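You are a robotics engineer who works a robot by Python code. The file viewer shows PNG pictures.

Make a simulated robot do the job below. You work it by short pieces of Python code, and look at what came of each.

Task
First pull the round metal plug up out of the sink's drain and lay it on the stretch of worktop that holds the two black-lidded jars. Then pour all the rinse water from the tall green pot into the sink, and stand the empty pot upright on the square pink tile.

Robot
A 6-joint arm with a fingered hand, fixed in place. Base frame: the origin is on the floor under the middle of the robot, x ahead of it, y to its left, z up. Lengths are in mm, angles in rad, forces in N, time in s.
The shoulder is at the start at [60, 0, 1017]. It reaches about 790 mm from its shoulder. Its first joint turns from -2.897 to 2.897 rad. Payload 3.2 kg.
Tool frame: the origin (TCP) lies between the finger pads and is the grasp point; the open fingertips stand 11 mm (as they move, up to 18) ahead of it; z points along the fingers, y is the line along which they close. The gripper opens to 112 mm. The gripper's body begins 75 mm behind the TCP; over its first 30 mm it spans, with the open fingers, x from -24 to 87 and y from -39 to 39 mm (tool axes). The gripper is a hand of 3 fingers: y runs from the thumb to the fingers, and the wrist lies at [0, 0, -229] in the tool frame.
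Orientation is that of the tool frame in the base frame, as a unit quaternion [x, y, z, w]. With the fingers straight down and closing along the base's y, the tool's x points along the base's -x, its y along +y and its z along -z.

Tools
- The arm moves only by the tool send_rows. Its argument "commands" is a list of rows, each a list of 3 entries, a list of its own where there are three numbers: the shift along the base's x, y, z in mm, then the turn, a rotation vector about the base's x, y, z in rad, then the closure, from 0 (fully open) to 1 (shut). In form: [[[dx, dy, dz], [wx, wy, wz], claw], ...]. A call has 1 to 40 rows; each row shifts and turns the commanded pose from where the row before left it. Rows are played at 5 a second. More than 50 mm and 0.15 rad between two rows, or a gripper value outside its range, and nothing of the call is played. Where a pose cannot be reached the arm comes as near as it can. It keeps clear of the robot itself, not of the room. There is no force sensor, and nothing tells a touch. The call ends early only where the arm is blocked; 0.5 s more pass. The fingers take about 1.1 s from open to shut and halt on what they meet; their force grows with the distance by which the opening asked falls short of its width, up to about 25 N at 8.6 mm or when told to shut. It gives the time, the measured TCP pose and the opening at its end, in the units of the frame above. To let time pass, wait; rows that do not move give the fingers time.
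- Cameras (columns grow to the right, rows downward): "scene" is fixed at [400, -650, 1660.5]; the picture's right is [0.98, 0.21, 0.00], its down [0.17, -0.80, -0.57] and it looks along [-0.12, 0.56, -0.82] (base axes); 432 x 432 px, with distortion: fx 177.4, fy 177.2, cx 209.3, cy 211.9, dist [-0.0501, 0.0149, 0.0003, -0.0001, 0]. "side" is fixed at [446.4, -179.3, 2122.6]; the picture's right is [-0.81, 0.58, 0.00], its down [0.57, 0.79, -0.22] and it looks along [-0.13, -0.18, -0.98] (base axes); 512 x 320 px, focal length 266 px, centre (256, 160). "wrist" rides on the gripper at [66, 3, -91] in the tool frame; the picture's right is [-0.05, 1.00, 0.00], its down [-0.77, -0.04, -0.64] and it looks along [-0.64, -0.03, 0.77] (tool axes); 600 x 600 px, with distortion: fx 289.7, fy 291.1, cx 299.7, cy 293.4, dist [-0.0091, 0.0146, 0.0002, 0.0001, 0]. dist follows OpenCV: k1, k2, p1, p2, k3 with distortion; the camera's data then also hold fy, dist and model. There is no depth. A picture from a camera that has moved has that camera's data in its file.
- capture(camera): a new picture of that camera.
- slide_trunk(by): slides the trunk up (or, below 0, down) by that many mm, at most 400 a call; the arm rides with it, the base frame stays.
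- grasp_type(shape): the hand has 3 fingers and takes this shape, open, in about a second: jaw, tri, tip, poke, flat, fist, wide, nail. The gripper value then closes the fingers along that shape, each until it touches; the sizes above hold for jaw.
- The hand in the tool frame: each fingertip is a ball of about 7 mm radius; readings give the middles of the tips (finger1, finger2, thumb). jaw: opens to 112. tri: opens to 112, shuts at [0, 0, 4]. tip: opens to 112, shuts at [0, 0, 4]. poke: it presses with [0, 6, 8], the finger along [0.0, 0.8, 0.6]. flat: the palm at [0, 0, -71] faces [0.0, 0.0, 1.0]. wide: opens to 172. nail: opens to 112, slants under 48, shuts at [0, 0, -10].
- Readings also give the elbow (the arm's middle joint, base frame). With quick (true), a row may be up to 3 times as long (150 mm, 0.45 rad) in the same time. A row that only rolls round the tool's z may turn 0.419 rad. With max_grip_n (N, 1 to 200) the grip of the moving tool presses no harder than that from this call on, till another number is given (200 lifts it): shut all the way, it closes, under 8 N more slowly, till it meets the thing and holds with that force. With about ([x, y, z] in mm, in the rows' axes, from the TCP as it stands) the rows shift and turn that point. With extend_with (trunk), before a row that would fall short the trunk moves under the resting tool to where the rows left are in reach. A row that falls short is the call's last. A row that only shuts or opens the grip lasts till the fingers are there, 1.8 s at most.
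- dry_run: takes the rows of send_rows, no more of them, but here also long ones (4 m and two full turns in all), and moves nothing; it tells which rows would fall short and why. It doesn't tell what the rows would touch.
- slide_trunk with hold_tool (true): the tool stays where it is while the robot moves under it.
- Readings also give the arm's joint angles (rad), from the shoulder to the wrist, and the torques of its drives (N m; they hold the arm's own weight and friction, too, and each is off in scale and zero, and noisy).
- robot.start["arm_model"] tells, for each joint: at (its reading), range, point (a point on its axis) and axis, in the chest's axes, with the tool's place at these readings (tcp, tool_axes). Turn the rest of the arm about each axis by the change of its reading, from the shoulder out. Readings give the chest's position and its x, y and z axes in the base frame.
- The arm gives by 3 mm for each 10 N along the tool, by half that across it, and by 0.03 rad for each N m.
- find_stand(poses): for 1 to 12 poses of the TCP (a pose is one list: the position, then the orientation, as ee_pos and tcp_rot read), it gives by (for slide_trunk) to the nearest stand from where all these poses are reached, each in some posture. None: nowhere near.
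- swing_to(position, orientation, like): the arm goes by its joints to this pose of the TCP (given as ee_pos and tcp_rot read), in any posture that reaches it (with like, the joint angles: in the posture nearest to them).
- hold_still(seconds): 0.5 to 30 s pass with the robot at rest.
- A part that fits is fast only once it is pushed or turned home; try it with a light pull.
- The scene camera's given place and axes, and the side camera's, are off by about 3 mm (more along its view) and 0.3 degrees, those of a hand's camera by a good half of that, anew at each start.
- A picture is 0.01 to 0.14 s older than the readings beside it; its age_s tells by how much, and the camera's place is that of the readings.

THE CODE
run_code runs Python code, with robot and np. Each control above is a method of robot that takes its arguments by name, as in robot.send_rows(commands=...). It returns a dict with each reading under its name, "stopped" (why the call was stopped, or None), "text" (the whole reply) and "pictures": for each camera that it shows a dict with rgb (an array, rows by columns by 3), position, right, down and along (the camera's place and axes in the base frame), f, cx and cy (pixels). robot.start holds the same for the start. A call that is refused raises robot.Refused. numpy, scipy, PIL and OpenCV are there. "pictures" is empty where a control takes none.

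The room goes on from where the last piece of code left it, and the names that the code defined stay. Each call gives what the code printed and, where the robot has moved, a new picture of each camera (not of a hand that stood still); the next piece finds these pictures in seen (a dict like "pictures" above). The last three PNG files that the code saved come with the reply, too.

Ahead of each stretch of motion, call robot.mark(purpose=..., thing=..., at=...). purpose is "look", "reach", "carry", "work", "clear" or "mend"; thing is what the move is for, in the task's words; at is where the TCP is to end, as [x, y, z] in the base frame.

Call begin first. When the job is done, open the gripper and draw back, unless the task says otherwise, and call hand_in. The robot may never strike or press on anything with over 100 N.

Request:
begin()

```text
The code runs in /workdir/runs/start0.
time: 0.0
ee_pos: [176.0, -216.8, 1232.9]
tcp_rot: [-0.001, 1.0, 0.001, 0.0]
finger_gap: 111.9
shape: jaw
fingertips: [[10.6, 62.2, 4.7], [-10.3, 62.0, 5.8], [-0.3, -62.6, 4.0]]
joint angles: [1.082, -0.019, 0.0, 1.124, -1.213, 2.773, 2.417]
joint torques: [0.1, -5.19, -0.05, -4.66, 0.01, -0.01, -0.05]
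elbow: [69.7, -24.9, 1311.0]
trunk travel left (down, up): [-500.0, 90.0]
chest position: [0.1, 0.5, 1016.9]
chest axes: [[1.0, 0.0, 0.0001], [0.0, 1.0, 0.0], [-0.0001, 0.0, 1.0]]
at 0 s; pictures: scene, wrist, side
```

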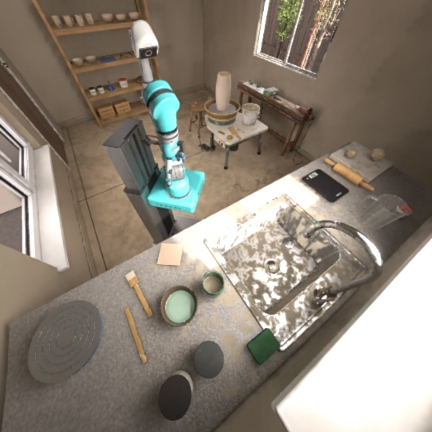

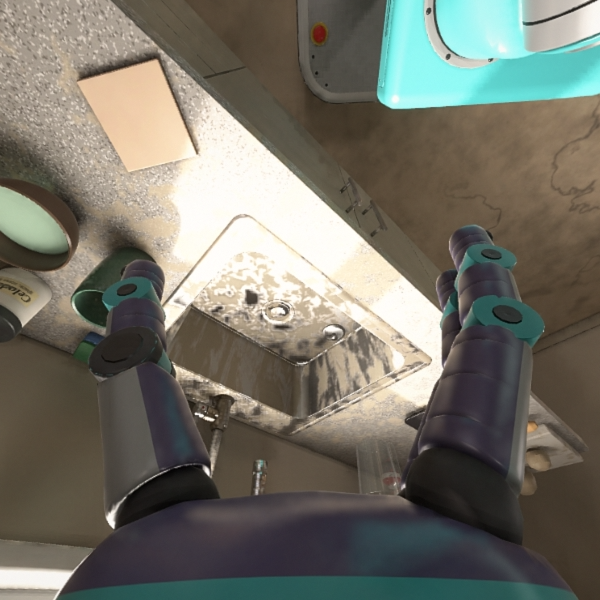

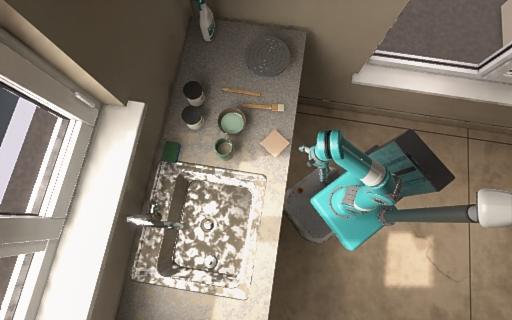

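```python
import numpy as np, cv2
from PIL import Image
st=robot.start
print({k:v for k,v in st.items() if k not in('pictures','text')})
for c,p in st['pictures'].items():
    print(c,{k:v for k,v in p.items() if k!='rgb'},p['rgb'].shape)
def crop(p,x0,y0,x1,y1,s,name):
    im=Image.fromarray(p['rgb'][y0:y1,x0:x1].astype(np.uint8)).resize(((x1-x0)*s,(y1-y0)*s),Image.BICUBIC); im.save(name)
P0=st['pictures']
crop(P0['scene'],130,180,400,430,4,'a.png')
crop(P0['side'],110,60,320,310,4,'b.png')
crop(P0['wrist'],0,0,600,600,2,'c.png')
```

```text
{'stopped': None, 'time': 0.0, 'ee_pos': [176.0, -216.8, 1232.9], 'tcp_rot': [-0.001, 1.0, 0.001, 0.0], 'finger_gap': 111.9, 'shape': 'jaw', 'fingertips': [[10.6, 62.2, 4.7], [-10.3, 62.0, 5.8], [-0.3, -62.6, 4.0]], 'joint angles': [1.082, -0.019, 0.0, 1.124, -1.213, 2.773, 2.417], 'joint torques': [0.1, -5.19, -0.05, -4.66, 0.01, -0.01, -0.05], 'elbow': [69.7, -24.9, 1311.0], 'trunk travel left (down, up)': [-500.0, 90.0], 'chest position': [0.1, 0.5, 1016.9], 'chest axes': [[1.0, 0.0, 0.0001], [0.0, 1.0, 0.0], [-0.0001, 0.0, 1.0]], 'arm_model': {'at': [1.08176, -0.02007, 0.0, 1.12452, -1.21318, 2.77263, 2.41746], 'range': [[-2.86234, 2.86234], [-1.46608, 2.05949], [0.0, 0.0], [0.03491, 2.56563], [-2.86234, 2.86234], [-2.86234, 2.86234], [-3.00197, 3.00197]], 'point': [[60.1, 0.0, -152.2], [60.1, 0.0, 0.1], [59.2, 1.5, 88.8], [73.2, -24.7, 296.4], [101.1, -77.2, 364.3], [175.7, -217.3, 444.2], [175.7, -217.3, 374.2]], 'axis': [[-0.0001, 0.0, -1.0], [0.8828, 0.4697, 0.0], [0.0, 0.0, 0.0], [0.8828, 0.4697, 0.0], [0.4196, -0.7885, 0.4496], [0.6488, -0.574, -0.4996], [0.0006, -0.0002, -1.0]], 'slides': [False, False, False, False, False, False, False], 'tcp': [175.8, -217.3, 215.4], 'tool_axes': [[-1.0, 0.0003, -0.0006], [0.0003, 1.0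, -0.0002], [0.0006, -0.0002, -1.0]]}}
scene {'position': array([ 400. , -650. , 1660.5]), 'right': array([0.9771, 0.2129, 0.    ]), 'down': array([ 0.1748, -0.8024, -0.5707]), 'along': array([-0.1215,  0.5576, -0.8212]), 'f': 177.4, 'cx': 209.3, 'cy': 211.9, 'fy': 177.2, 'dist': array([-0.0501,  0.0149,  0.0003, -0.0001,  0.    ]), 'model': 'radial', 'age_s': 0.027} (432, 432, 3)
wrist {'position': array([ 110.1, -214.6, 1323.3]), 'right': array([ 0.0474,  0.9989, -0.001 ]), 'down': array([ 0.7708, -0.036 ,  0.6362]), 'along': array([ 0.6354, -0.0309, -0.7716]), 'f': 289.7, 'cx': 299.7, 'cy': 293.4, 'fy': 291.1, 'dist': array([-0.0091,  0.0146,  0.0002,  0.0001,  0.    ]), 'model': 'radial', 'age_s': 0.045} (600, 600, 3)
side {'position': array([ 446.4, -179.3, 2122.6]), 'right': array([-0.8114,  0.5846,  0.    ]), 'down': array([ 0.5705,  0.7918, -0.218 ]), 'along': array([-0.1274, -0.1769, -0.9759]), 'f': 266.5, 'cx': 256.0, 'cy': 160.0, 'age_s': 0.045} (320, 512, 3)
at 0 s; pictures: a.png, b.png, c.png
```

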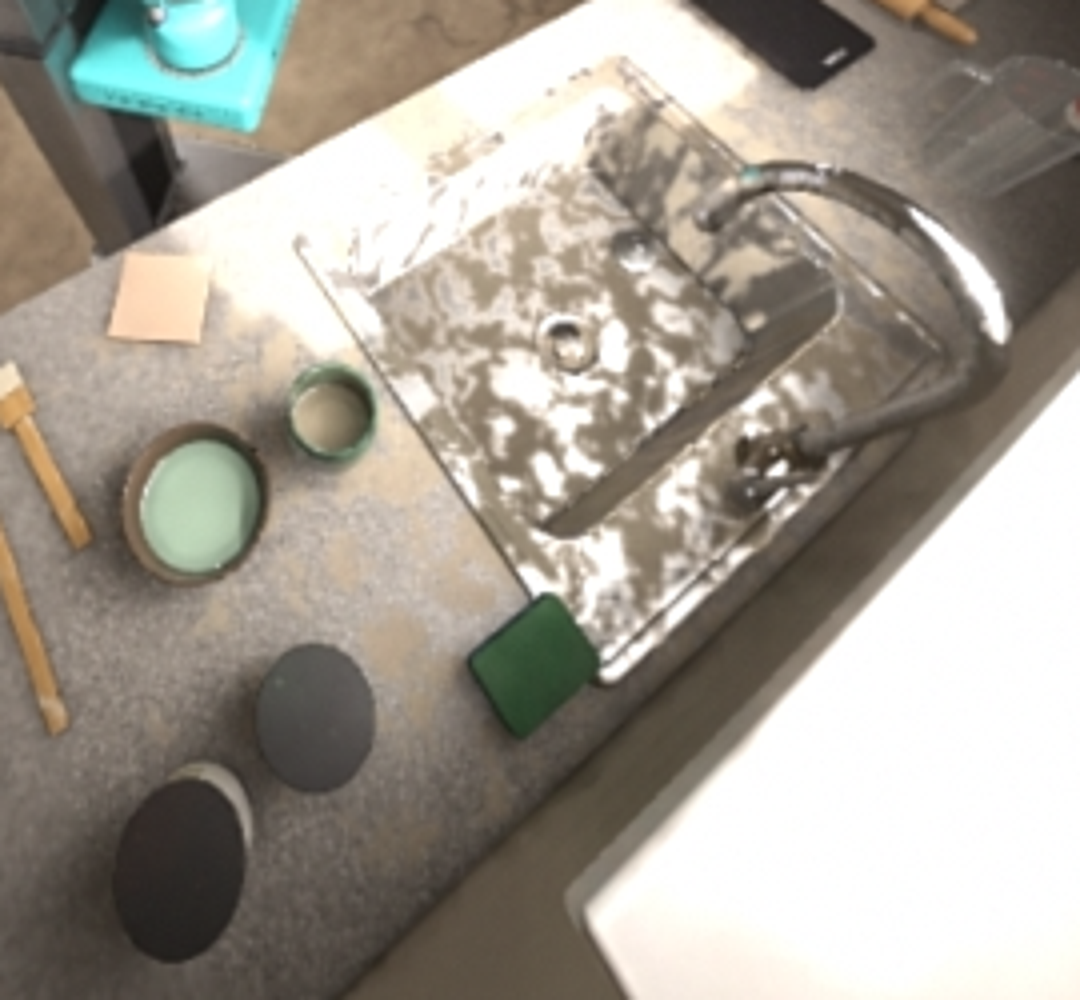

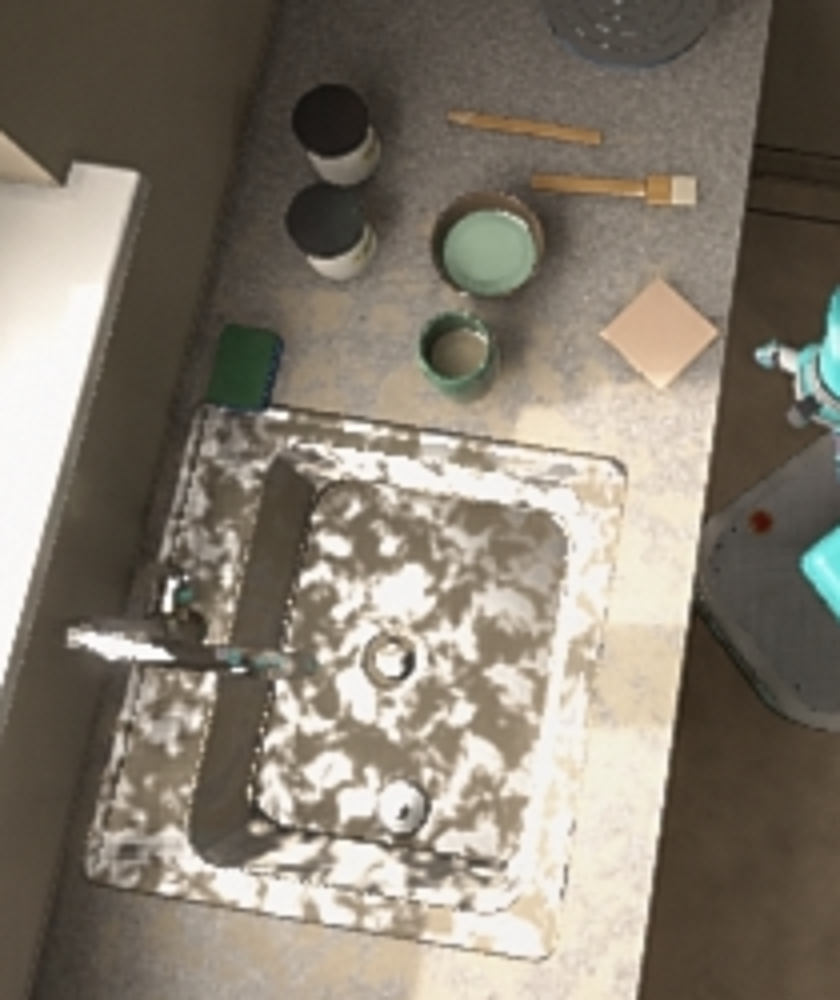

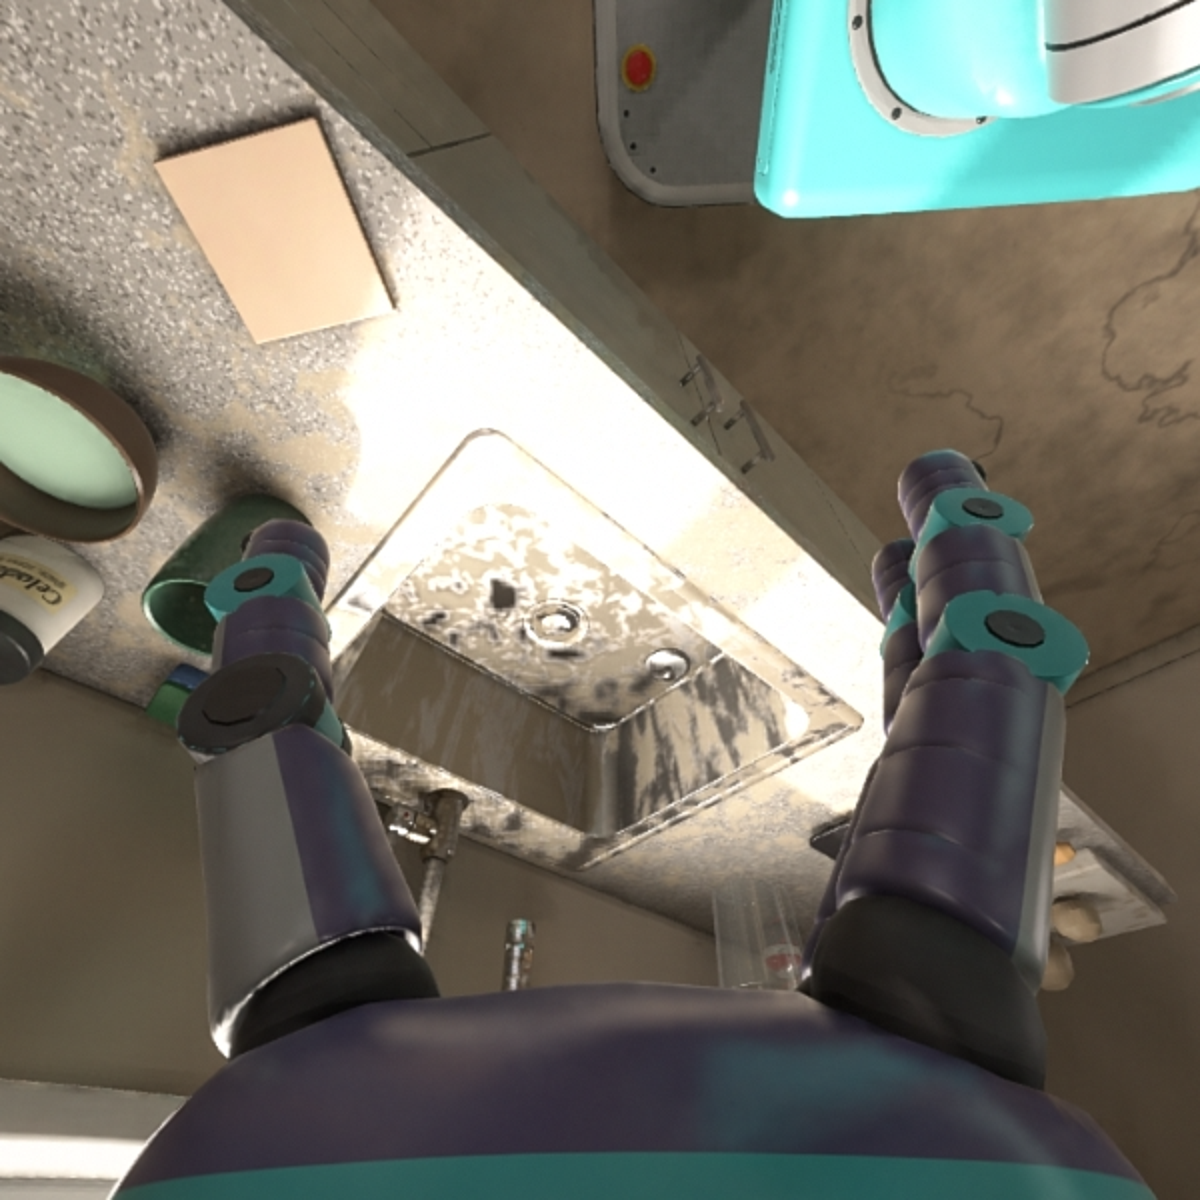

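```python
def Kd(p):
    K=np.array([[p['f'],0,p['cx']],[0,p.get('fy',p['f']),p['cy']],[0,0,1.]])
    d=np.array(p.get('dist',np.zeros(5)),float)
    return K,d
def Rm(p):
    R=np.array([p['right'],p['down'],p['along']],float)
    U,_,Vt=np.linalg.svd(R); return U@Vt
def ray(p,u,v):
    K,d=Kd(p)
    x=cv2.undistortPointsIter(np.array([[[u,v]]],float),K,d,None,None,(3,100,1e-9))[0,0]
    r=Rm(p).T@np.array([x[0],x[1],1]); return np.array(p['position'],float),r/np.linalg.norm(r)
def proj(p,X):
    K,d=Kd(p); X=np.atleast_2d(np.array(X,float))
    Xc=(X-p['position'])@Rm(p).T
    return cv2.projectPoints(Xc,np.zeros(3),np.zeros(3),K,d)[0][:,0]
def tri(*obs):
    A=np.zeros((3,3));b=np.zeros(3);rs=[]
    for p,u,v in obs:
        o,r=ray(p,u,v);M=np.eye(3)-np.outer(r,r);A+=M;b+=M@o;rs.append((o,M))
    X=np.linalg.solve(A,b)
    return X.round(1),[round(float(np.linalg.norm(M@(X-o))),1) for o,M in rs]
def onz(p,u,v,z):
    o,r=ray(p,u,v); return (o+r*(z-o[2])/r[2]).round(1)
sc,sd,wr=P0['scene'],P0['side'],P0['wrist']
def A(u,v): return (sc,130+(u+.5)/4-.5,180+(v+.5)/4-.5)
def B(u,v): return (sd,110+(u+.5)/4-.5,60+(v+.5)/4-.5)
def C(u,v): return (wr,(u+.5)/2-.5,(v+.5)/2-.5)
print('tile',tri(A(124,252),B(720,331),C(316,118)))
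print('tile',tri(A(212,258),B(660,389),C(394,310)))
print('tile',tri(A(199,344),B(600,334),C(258,344)))
print('tile',tri(A(108,337),B(659,277),C(155,163)))
print('drain',tri(A(568,343),B(390,660),C(556,624)))
print('other',tri(A(633,250),B(404,808),C(667,664)))
print('pot rim',tri(A(331,413),B(456,347)))
print('bowl rim',tri(A(197,503),B(488,244)))
print('jar1',tri(A(316,717),B(327,220)))
print('jar2',tri(A(180,870),B(331,120)))
print('spout',tri(A(706,220),B(300,665),C(520,922)))
print('sink corner',tri(A(296,240),B(625,460),C(487,428)))
print('sink corner',tri(A(622,57),B(552,960),C(863,722)))
print('sink corner',tri(A(942,352),B(85,880),C(580,868)))
crop(sc,255,225,305,280,16,'a.png')
crop(sd,190,208,230,278,14,'b.png')
crop(wr,235,280,360,360,9,'c.png')
```

```text
tile (array([ 111.8, -367.6,  928.2]), [3.5, 5.4, 4.4])
tile (array([ 208.9, -353.1,  923.7]), [5.4, 5.8, 5.5])
tile (array([ 225.3, -449. ,  922.3]), [4.4, 4.9, 4.9])
tile (array([ 128.7, -463.3,  925.1]), [4.5, 5.3, 5.2])
drain (array([ 656.2, -299. ,  743.7]), [6.5, 5.6, 5.6])
other (array([ 742. , -144. ,  744.2]), [6.1, 2.5, 5.5])
pot rim (array([ 380. , -506.9, 1026.7]), [0.5, 0.5])
bowl rim (array([ 282. , -595.7,  991.1]), [0.4, 0.4])
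jar1 (array([ 412.7, -712.9, 1017.6]), [1.0, 1.0])
jar2 (array([ 344.1, -807.7, 1024.7]), [1.4, 1.4])
spout (array([ 668.4, -310.6, 1117. ]), [6.3, 4.6, 5.0])
sink corner (array([ 293.2, -309.1,  918.6]), [7.0, 6.4, 5.3])
sink corner (array([670.5,  65.2, 908.9]), [7.7, 4.7, 4.4])
sink corner (array([1019.9, -286.5,  905.5]), [4.7, 4.0, 3.5])
at 0 s; pictures: a.png, b.png, c.png
```

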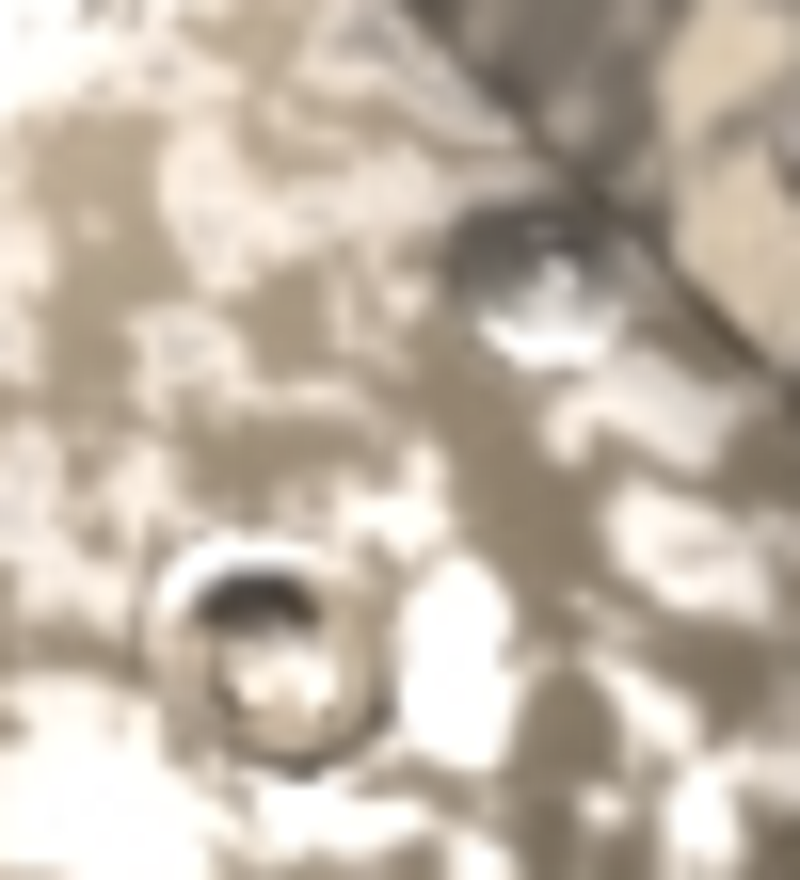

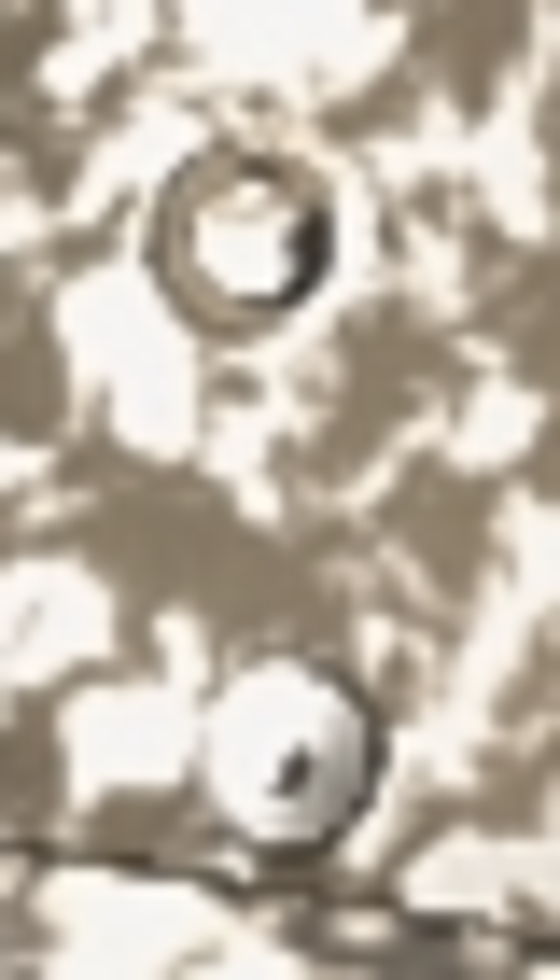

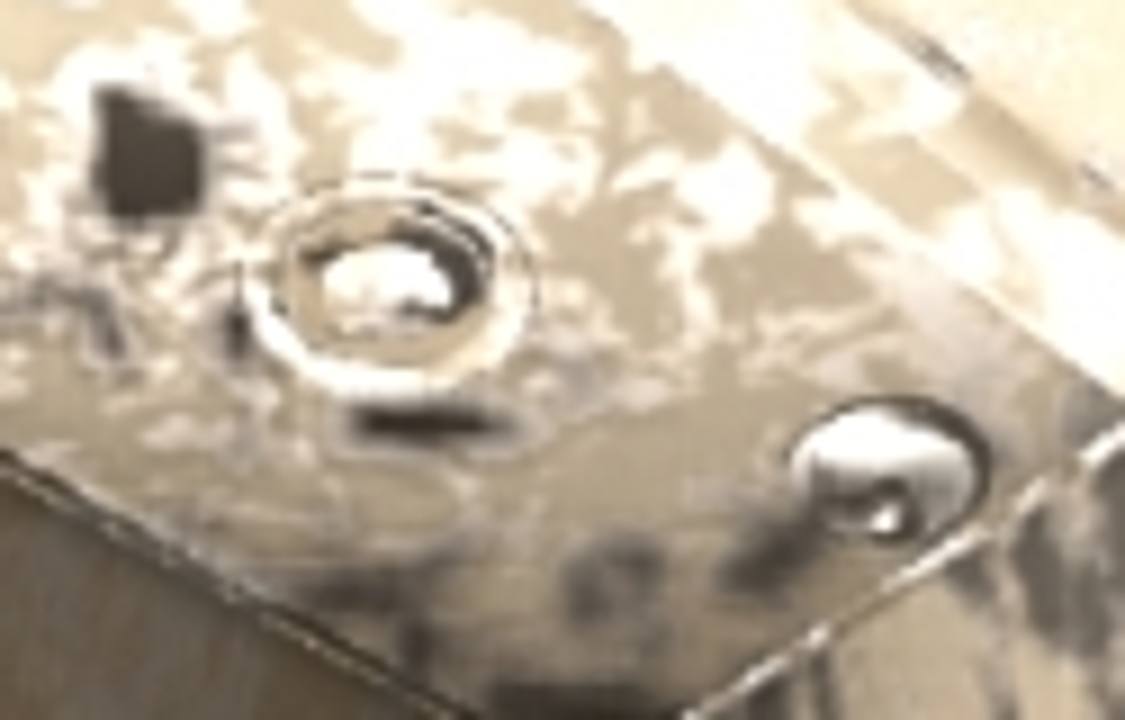

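```python
crop(sc,100,10,230,230,5,'a.png')
crop(sd,280,110,440,260,7,'b.png')
crop(sd,120,150,280,305,7,'c.png')
from scipy.spatial.transform import Rotation as Ro
am=st['arm_model']
q0=np.array(am['at']);pts=np.array(am['point']);axs=np.array(am['axis']);rng=np.array(am['range'])
tcp0=np.array(am['tcp']);Rt0=np.array(am['tool_axes']).T
def fk(q,chest=np.array([0.1,0.5,1016.9])):
    R=np.eye(3);t=np.zeros(3);P=[]
    for i in range(7):
        P.append(R@pts[i]+t+chest)
        if i==2: continue
        Ri=Ro.from_rotvec(axs[i]/np.linalg.norm(axs[i])*(q[i]-q0[i])).as_matrix()
        t=R@(pts[i]-Ri@pts[i])+t;R=R@Ri
    return R@tcp0+t+chest,R@Rt0,np.array(P)
print(fk(q0))
for q4 in (0.035,0.15,0.243,0.35,0.5):
    q=q0.copy();q[3]=q4;P=fk(q)[2];print(q4,np.linalg.norm(P[5]-P[1]))
```

```text
(array([ 175.9, -216.8, 1232.3]), array([[-1.e+00,  3.e-04,  6.e-04],
       [ 3.e-04,  1.e+00, -2.e-04],
       [-6.e-04, -2.e-04, -1.e+00]]), array([[ 6.0200e+01,  5.0000e-01,  8.6470e+02],
       [ 6.0200e+01,  5.0000e-01,  1.0170e+03],
       [ 5.9300e+01,  2.0000e+00,  1.1057e+03],
       [ 7.3300e+01, -2.4200e+01,  1.3133e+03],
       [ 1.0120e+02, -7.6700e+01,  1.3812e+03],
       [ 1.7580e+02, -2.1680e+02,  1.4611e+03],
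       [ 1.7580e+02, -2.1680e+02,  1.3911e+03]]))
0.035 558.1147658524828
0.15 560.5347468891073
0.243 561.1419775704193
0.35 560.3454238198545
0.5 556.5406733231516
at 0 s; pictures: a.png, b.png, c.png
```

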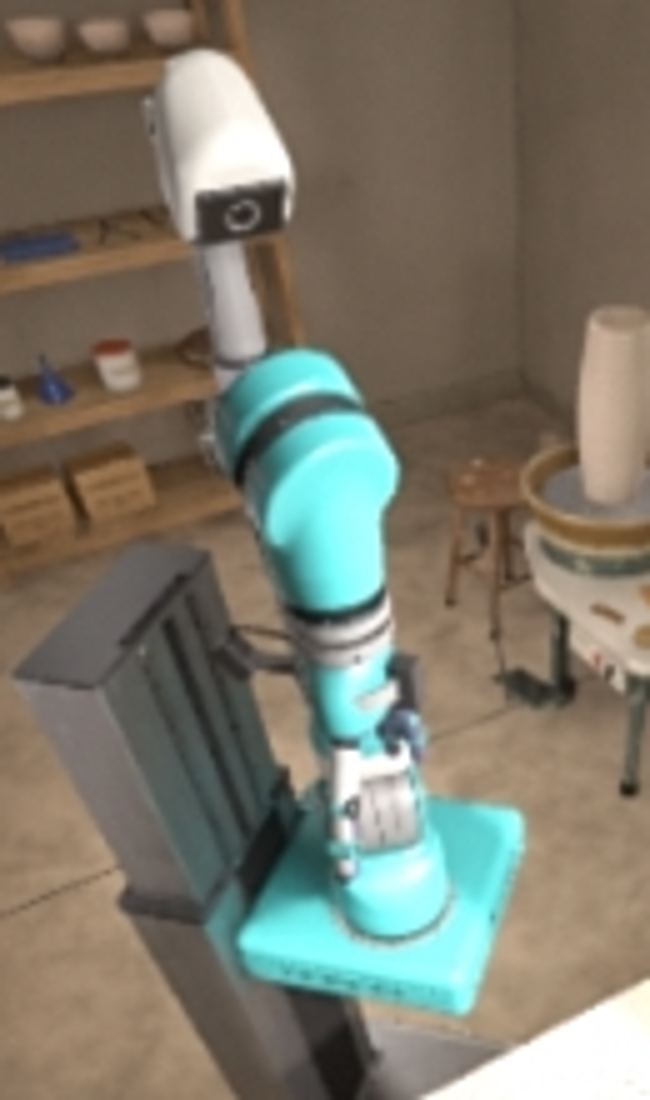

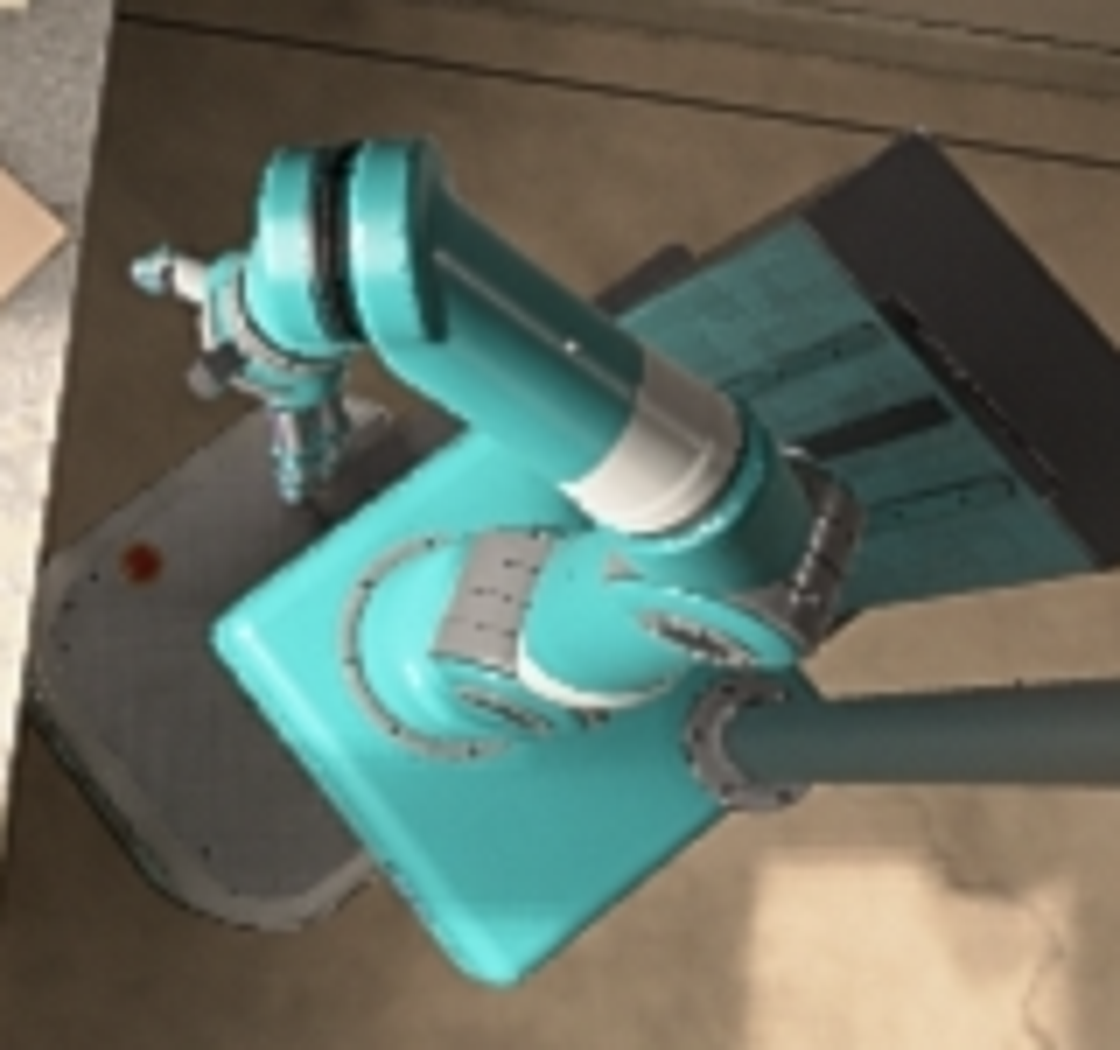

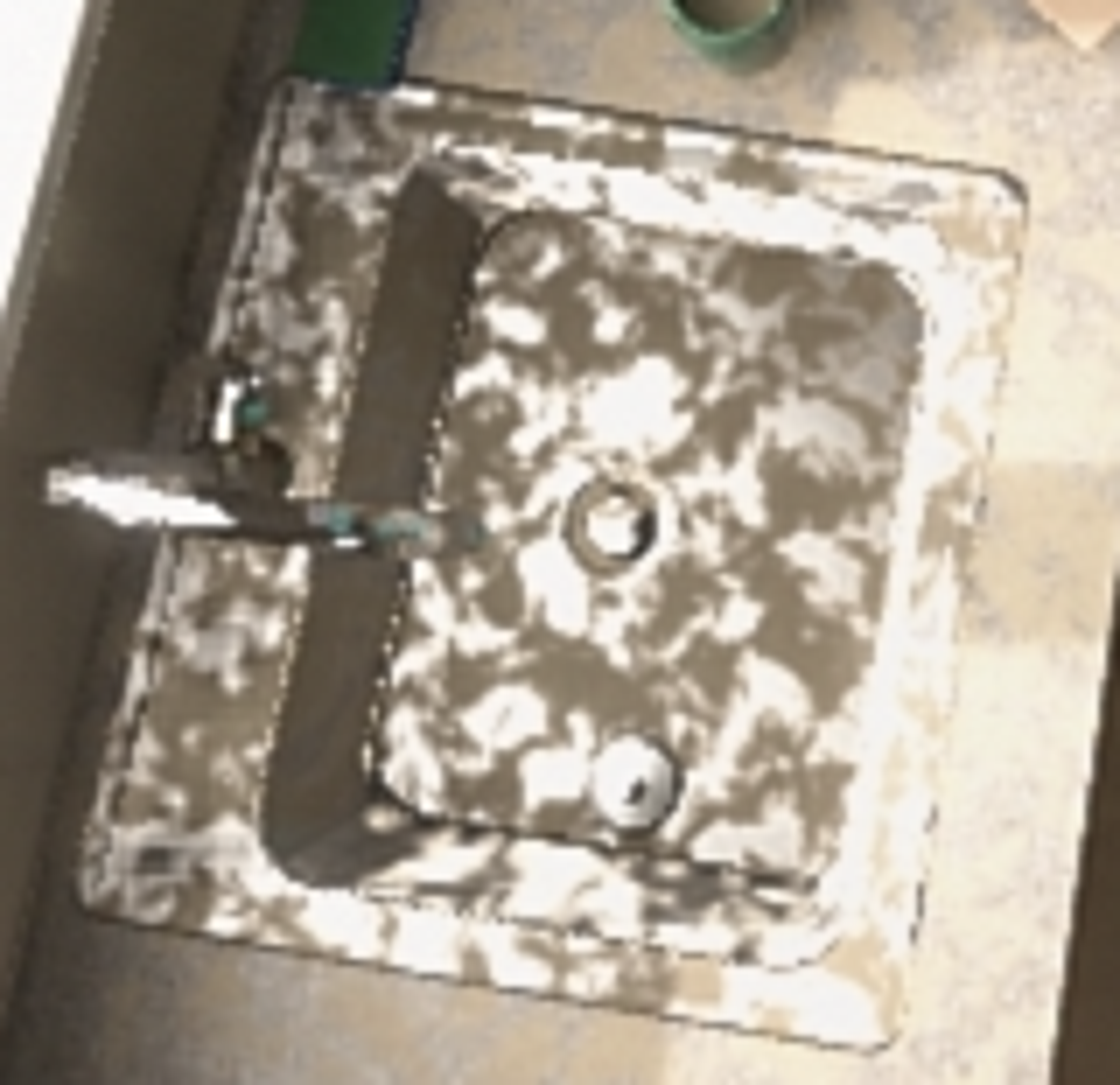

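```python
from scipy.optimize import least_squares
np.set_printoptions(suppress=True,precision=2,linewidth=160)
def adj(p,x):
    q=dict(p);R=Rm(p)@Ro.from_rotvec(x[3:6]).as_matrix().T
    q['position']=np.array(p['position'])+x[:3];q['right'],q['down'],q['along']=R
    return q
crop(wr,60,40,220,190,7,'a.png')
crop(sc,150,235,190,275,24,'b.png')
crop(sd,252,122,297,162,24,'c.png')
```

```text
at 0 s; pictures: a.png, b.png, c.png
```

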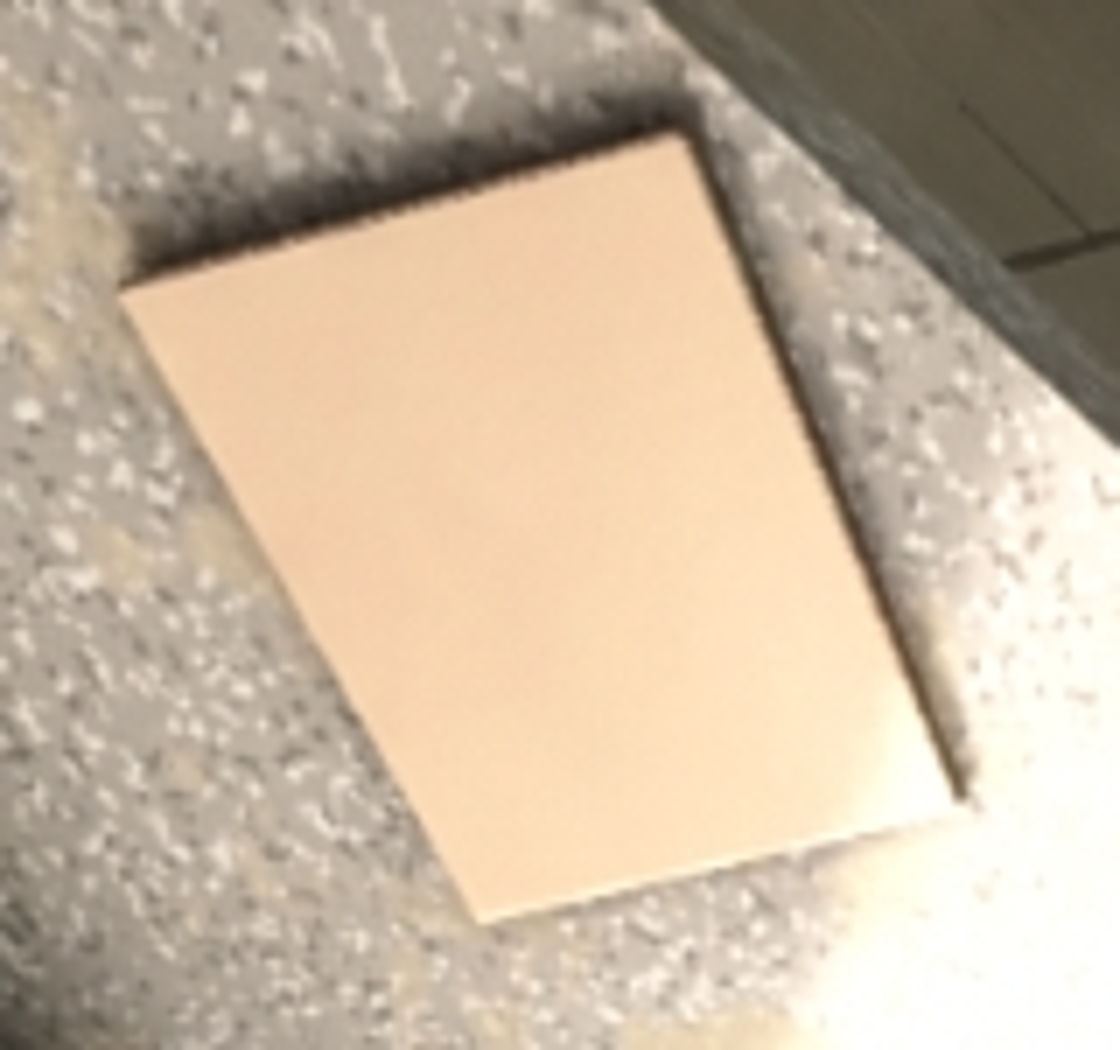

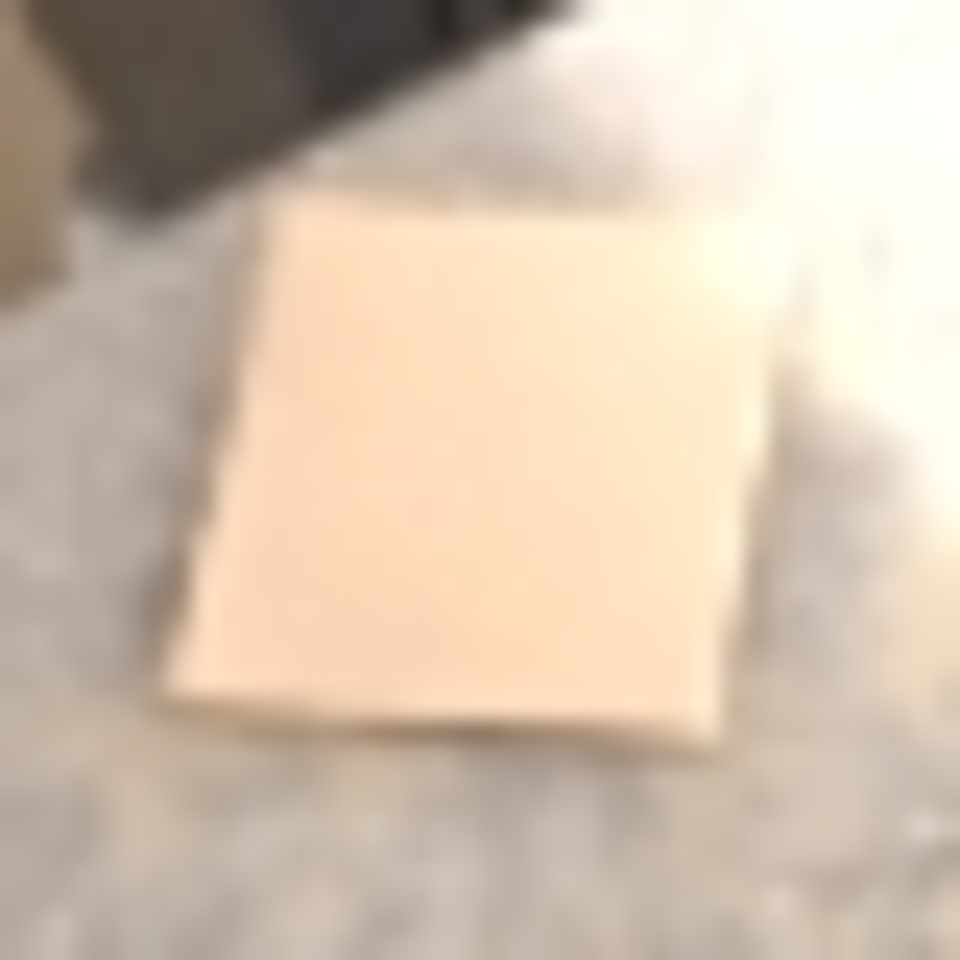

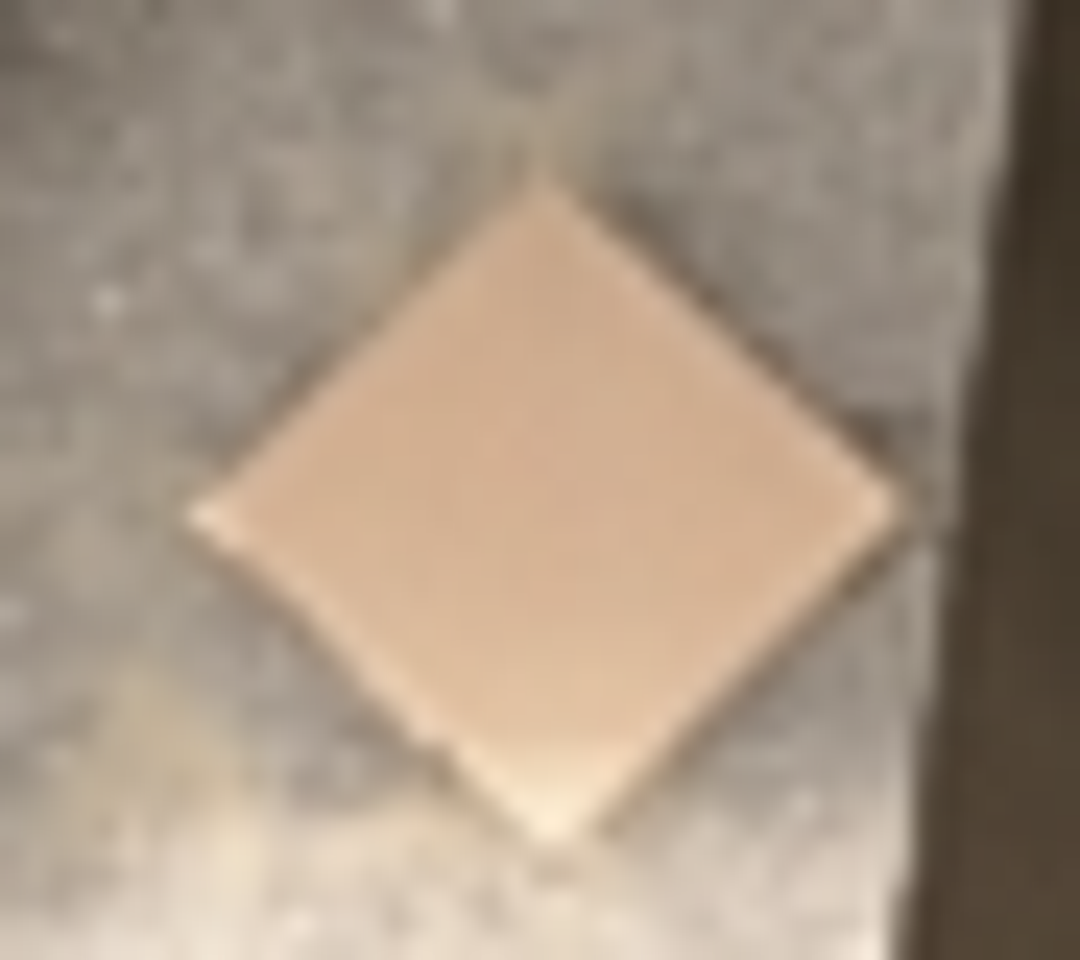

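```python
def Z(x0,y0,s): return lambda u,v:(x0+(u+.5)/s-.5,y0+(v+.5)/s-.5)
a=Z(130,180,4);b=Z(110,60,4);c=Z(0,0,2)
wt=Z(60,40,7);sct=Z(150,235,24);sdt=Z(252,122,24)
OB={
't1':{'wr':wt(682,134),'sc':sct(272,190),'sd':sdt(915,505)},
't2':{'wr':wt(955,805),'sc':sct(805,222),'sd':sdt(555,868)},
't3':{'wr':wt(482,924),'sc':sct(718,742),'sd':sdt(180,520)},
't4':{'wr':wt(117,295),'sc':sct(158,695),'sd':sdt(540,163)},
'knob':{'wr':Z(235,280,9)(882,510),'sc':Z(255,225,16)(556,262),'sd':Z(190,208,14)(290,772)},
'drain':{'wr':Z(235,280,9)(388,287),'sc':Z(255,225,16)(268,655),'sd':Z(190,208,14)(245,240)},
'c1':{'wr':c(487,428),'sc':a(296,240),'sd':Z(120,150,7)(1020,180)},
'c2':{'wr':c(863,722),'sc':a(622,57),'sd':Z(120,150,7)(895,1045)},
'c3':{'wr':c(580,868),'sc':a(942,352),'sd':Z(120,150,7)(85,905)},
'c4':{'sc':a(602,684),'sd':Z(120,150,7)(280,80)},
'jar1':{'sc':a(316,717),'sd':b(327,220)},
'jar2':{'sc':a(180,870),'sd':b(331,120)},
'pot':{'sc':a(331,413),'sd':b(456,347)},
'bowl':{'sc':a(197,503),'sd':b(488,244)},
}
cams={'sc':sc,'sd':sd,'wr':wr}
names=list(OB)
X0=np.array([tri(*[(cams[k],*uv) for k,uv in OB[n].items()])[0] for n in names])
def res(x):
    cs={k:adj(cams[k],x[6*i:6*i+6]) for i,k in enumerate(cams)}
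    X=x[18:].reshape(-1,3);r=[]
    for n,Xi in zip(names,X):
        s=0.4 if n[0]=='t' else 0.8
        for k,uv in OB[n].items(): r+=list((proj(cs[k],Xi)[0]-uv)/s)
    for i,k in enumerate(cams):
        f=0.6 if k=='wr' else 1
        r+=list(x[6*i:6*i+3]/(3*f))+list(x[6*i+3:6*i+6]/(0.0055*f))
    r+=list((X[:4,2]-X[:4,2].mean())/0.2)+list((X[6:10,2]-X[6:10,2].mean())/1)
    return np.array(r)
s=least_squares(res,np.r_[np.zeros(18),X0.ravel()],x_scale='jac')
print(s.cost);print(s.x[:18].reshape(3,6)*[1,1,1,57.3,57.3,57.3])
for n,Xi in zip(names,s.x[18:].reshape(-1,3)):print(n,Xi)
CS={k:adj(cams[k],s.x[6*i:6*i+6]) for i,k in enumerate(cams)}
```

```text
13.19700983529778
[[-2.11 -2.89 -0.55 -0.44 -0.12  0.41]
 [-0.03  0.29 -0.6   0.09  0.13 -0.24]
 [ 0.77  0.94  0.42  0.04 -0.04  0.05]]
t1 [ 108.79 -370.17  915.43]
t2 [ 206.49 -354.42  915.41]
t3 [ 223.41 -452.24  915.41]
t4 [ 125.38 -468.64  915.45]
knob [ 742.02 -146.37  757.14]
drain [ 655.51 -300.29  737.76]
c1 [ 293.68 -308.73  907.74]
c2 [666.56  63.08 907.87]
c3 [1012.97 -287.37  907.68]
c4 [ 648.57 -657.82  907.69]
jar1 [ 410.78 -723.39  990.8 ]
jar2 [ 338.92 -825.78  986.97]
pot [ 376.4  -510.56 1005.71]
bowl [ 275.26 -602.72  962.9 ]
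at 0 s; pictures: none, as the robot has not moved
```

```python
U=np.array([666.56-293.68,63.08+308.73,0]);U/=np.linalg.norm(U);W=np.array([U[1],-U[0],0])
def uw(X): X=np.array(X);return np.array([X@U,X@W,X[2]]).round(1)
z7=Z(120,150,7)
print(U,W)
for n,uv in [('back top',(400,200)),('back top2',(265,820)),('right top',(400,897)),('right top2',(760,962)),('left top',(520,150)),('front top',(890,700))]:
    print(n,uw(onz(CS['sd'],*z7(*uv),905)))
for n,uv in [('back bot',(475,260)),('back bot2',(370,760)),('right bot',(450,822)),('right bot2',(790,885)),('left bot',(700,237)),('front bot',(915,380)),('front bot',(870,700))]:
    print(n,uw(onz(CS['sd'],*z7(*uv),740)))
print('edge',uw(onz(CS['sd'],*b(770,0),908)),uw(onz(CS['sd'],*b(640,1000),908)),uw(onz(CS['wr'],*c(225,0),908)),uw(onz(CS['wr'],*c(880,620),908)))
print('knob',uw([742,-146,757]),'drain',uw([655.5,-300,738]))
print('scene right top',uw(onz(CS['sc'],*a(628,95),905)),uw(onz(CS['sc'],*a(835,280),905)))
print('wrist back top',uw(onz(CS['wr'],*c(360,735),905)),uw(onz(CS['wr'],*c(580,832),905)),'right',uw(onz(CS['wr'],*c(640,825),905)),uw(onz(CS['wr'],*c(790,740),905)))
print('wrist front top',uw(onz(CS['wr'],*c(530,505),905)),uw(onz(CS['wr'],*c(725,652),905)))
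print('spout',tri((CS['sc'],*a(706,222)),(CS['wr'],*c(520,922))))
def pose(az,tilt,roll):
    # z tilted from straight down toward azimuth az; roll 0: camera (tool +x) on the upper/outer side
    d=np.array([np.cos(az),np.sin(az),0]);z=d*np.sin(tilt)-np.array([0,0,1])*np.cos(tilt)
    x=d*np.cos(tilt)+np.array([0,0,1])*np.sin(tilt);y=np.cross(z,x)
    return np.column_stack([x,y,z])@Ro.from_rotvec([0,0,roll]).as_matrix()
def Q(R): return [float(v) for v in Ro.from_matrix(R).as_quat()]
az=np.arctan2(-146,682)
for t in (30,35,38,40,45,50):
    R=pose(az,np.radians(t),0);p=np.array([742,-146,760.]);w=p-229*R[:,2]
    print(t,w,uw(w),np.linalg.norm(w-[60,0,1017]),robot.find_stand(poses=[list(p)+Q(R)])['text'])
```

```text
[0.71 0.71 0.  ] [ 0.71 -0.71  0.  ]
back top [ 63.  828.5 905. ]
back top2 [450.9 825.1 905. ]
right top [480.9 733.7 905. ]
right top2 [482.5 511.  905. ]
left top [ 17.8 757.6 905. ]
front top [321.5 458.4 905. ]
back bot [ 80.9 816.1 740. ]
back bot2 [436.2 813.8 740. ]
right bot [467.3 749.7 740. ]
right bot2 [470.5 508.8 740. ]
left bot [ 37.6 654.5 740. ]
front bot [116.2 479.5 740. ]
front bot [341.5 474.5 740. ]
edge [-633.9  331.8  908. ] [540.3 325.3 908. ] [-237.8  328.6  908. ] [388.7 328.8 908. ]
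knob [422.3 627.3 757. ] drain [252.3 675.3 738. ]
scene right top [477.8 481.8 905. ] [486.3 801.5 905. ]
wrist back top [103.1 844.1 905. ] [445.6 839.  905. ] right [495.4 767.  905. ] [487.8 505.4 905. ]
wrist front top [ 57.2 458.5 905. ] [314.1 461.4 905. ]
spout (array([ 664.7, -310.8, 1114.8]), [0.0, 0.0])
30 [ 630.04 -122.03  958.32] [360.  531.3 958.3] 585.8984465250304 by: None
35 [ 613.56 -118.5   947.59] [350.8 517.1 947.6] 570.3433222424862 by: None
38 [ 604.14 -116.49  940.45] [345.6 509.1 940.5] 561.7060274560732 by: None
40 [ 598.06 -115.19  935.42] [342.2 503.9 935.4] 556.2681355320602 by: None
45 [ 583.66 -112.1   921.93] [334.1 491.5 921.9] 543.8987710589557 by: None
50 [ 570.46 -109.28  907.2 ] [326.8 480.2 907.2] 533.4510068956675 by: -100.0
at 0 s; pictures: scene, wrist, side
```

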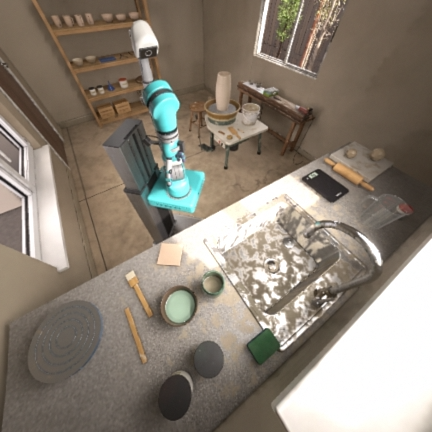

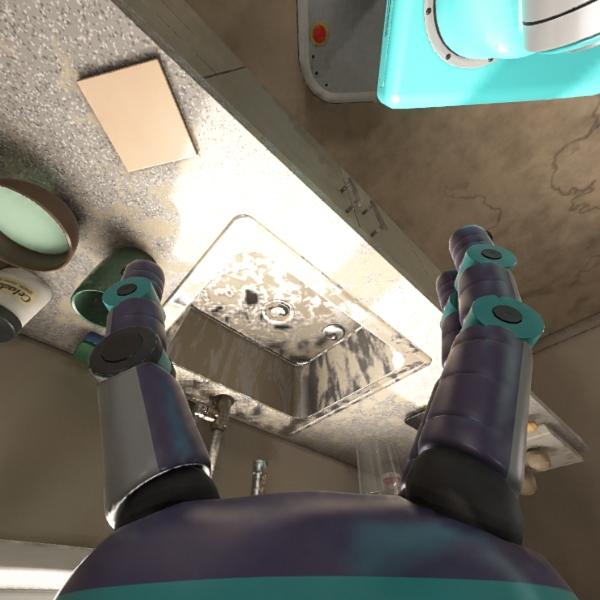

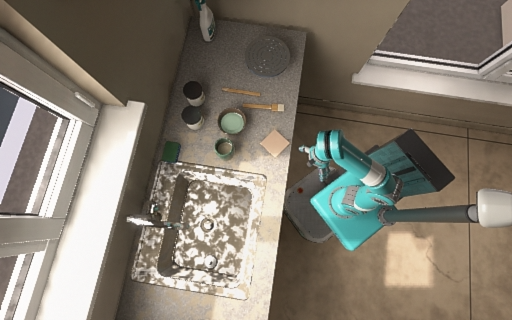

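```python
idx=[0,1,3,4,5,6]
def ik(p,R,qs,chest=np.array([0.1,0.5,1016.9]),bounded=True):
    def f(x):
        q=np.zeros(7);q[idx]=x;t,Rr,_=fk(q,chest)
        return np.r_[t-p,200*Ro.from_matrix(Rr@R.T).as_rotvec()]
    if bounded:
        s=least_squares(f,np.clip(np.array(qs)[idx],rng[idx,0]+1e-6,rng[idx,1]-1e-6),bounds=(rng[idx,0],rng[idx,1]))
    else: s=least_squares(f,np.array(qs)[idx])
    q=np.zeros(7);q[idx]=s.x;return q,np.linalg.norm(s.fun)
def allik(p,R,chest=np.array([0.1,0.5,1016.9]),n=30):
    out=[];g=np.random.default_rng(0)
    for i in range(n):
        qs=g.uniform(rng[:,0],rng[:,1]);qs[0]=np.arctan2(-p[1],p[0]-60);qs[1]=.8;qs[3]=1.
        q,e=ik(p,R,qs,chest)
        if e<0.5 and not any(np.abs(q-o).max()<0.05 for o in out): out.append(q)
    return out
for roll in (0,np.pi/2,-np.pi/2,np.pi):
    R=pose(az,np.radians(42),roll)
    print('roll',roll)
    for q in allik(np.array([742,-146,760.]),R): print('  knob',q,fk(q)[2][3])
    for q in allik(np.array([620,-160,940.]),R): print('  over',q)
```

```text
roll 0
  knob [ 0.21  1.44  0.    0.62 -0.1   0.4   1.47] [ 351.12  -62.06 1022.72]
  over [0.3  0.62 0.   1.59 0.23 0.25 1.15]
  over [ 0.3   0.62  0.    1.59 -2.78 -0.25 -1.87]
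roll 1.5707963267948966
  over [0.3  0.62 0.   1.59 0.24 0.25 2.72]
  over [ 0.3   0.62  0.    1.59 -2.78 -0.25 -0.3 ]
roll -1.5707963267948966
  knob [ 0.21  1.44  0.    0.62 -0.1   0.4  -0.1 ] [ 351.11  -62.07 1022.77]
  over [ 0.3   0.62  0.    1.59  0.24  0.25 -0.42]
  over [ 0.3   0.62  0.    1.59 -2.78 -0.25  2.84]
roll 3.141592653589793
  knob [ 0.21  1.44  0.    0.62 -0.1   0.4  -1.68] [ 351.11  -62.09 1022.73]
  over [ 0.3   0.62  0.    1.59  0.24  0.25 -1.99]
  over [ 0.3   0.62  0.    1.59 -2.78 -0.25  1.27]
at 0 s; pictures: none, as the robot has not moved
```

```python
def onplane(p,u,v,n,dv):
    o,r=ray(p,u,v);return o+r*(dv-o@n)/(r@n)
TAP=np.array([onplane(CS['sc'],*a(*uv),U,252) for uv in [(706,222),(750,180),(810,175),(880,205),(950,260),(995,330),(985,375),(930,405),(830,440)]])
for t in TAP:print(t,uw(t))
TAPd=np.concatenate([np.linspace(TAP[i],TAP[i+1],8) for i in range(len(TAP)-1)])
def handpts(p,R):
    L=np.array([[0,0,10],[0,70,5],[0,-70,5],[0,70,-40],[0,-70,-40],[87,0,-91],[0,0,-116],[0,0,-170],[0,0,-229]])
    return p+L@R.T
pg=np.array([690,-170,960.]);Rg=pose(az,np.radians(40),0)
qg,e=ik(pg,Rg,[0.3,0.62,0,1.59,0.23,0.5,1.15]);print(qg,e)
for t in np.linspace(0,1,11):
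    q=q0+(qg-q0)*t;p,R,P=fk(q);H=handpts(p,R)
    print(round(t,1),p,uw(p),R[:,2],np.linalg.norm(H[:,None]-TAPd[None],axis=2).min().round(0))
```

```text
[ 665.21 -310.23 1113.82] [ 252.   689.4 1113.8]
[ 666.22 -311.24 1188.09] [ 252.   690.8 1188.1]
[ 684.5  -329.57 1232.58] [ 252.   716.7 1232.6]
[ 713.99 -359.15 1253.01] [ 252.   758.5 1253. ]
[ 748.08 -393.34 1255.66] [ 252.   806.7 1255.7]
[ 780.44 -425.79 1236.13] [ 252.   852.6 1236.1]
[ 795.82 -441.21 1201.48] [ 252.   874.3 1201.5]
[ 800.3  -445.7  1143.18] [ 252.   880.7 1143.2]
[ 800.91 -446.32 1021.97] [ 252.   881.6 1022. ]
[ 0.28  0.86  0.    1.02 -0.08  0.65  1.28] 3.1544738894496163e-13
0.0 [ 175.9 -216.8 1232.3] [ -28.5  277.7 1232.3] [ 0. -0. -1.] 493.0
0.1 [ 200.63 -245.92 1211.69] [ -31.6  315.8 1211.7] [-0.05 -0.04 -1.  ] 442.0
0.2 [ 236.57 -273.15 1188.56] [ -25.3  360.5 1188.6] [-0.07 -0.09 -0.99] 385.0
0.3 [ 283.07 -294.95 1162.83] [  -7.8  408.7 1162.8] [-0.05 -0.15 -0.99] 322.0
0.4 [ 338.32 -308.3  1134.85] [  21.9  457.2 1134.9] [ 0.01 -0.2  -0.98] 259.0
0.5 [ 399.62 -311.11 1105.31] [  63.3  502.5 1105.3] [ 0.09 -0.23 -0.97] 196.0
0.6 [ 463.82 -302.42 1075.04] [ 114.9  541.6 1075. ] [ 0.2  -0.25 -0.95] 145.0
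0.7 [ 527.67 -282.42 1044.84] [ 174.2  572.6 1044.8] [ 0.31 -0.24 -0.92] 119.0
0.8 [ 588.19 -252.32 1015.38] [ 238.4  594.  1015.4] [ 0.42 -0.22 -0.88] 63.0
0.9 [ 642.91 -214.06  987.06] [304.1 605.5 987.1] [ 0.53 -0.18 -0.83] 81.0
1.0 [ 690. -170.  960.] [368.6 607.6 960. ] [ 0.63 -0.13 -0.77] 145.0
at 0 s; pictures: none, as the robot has not moved
```

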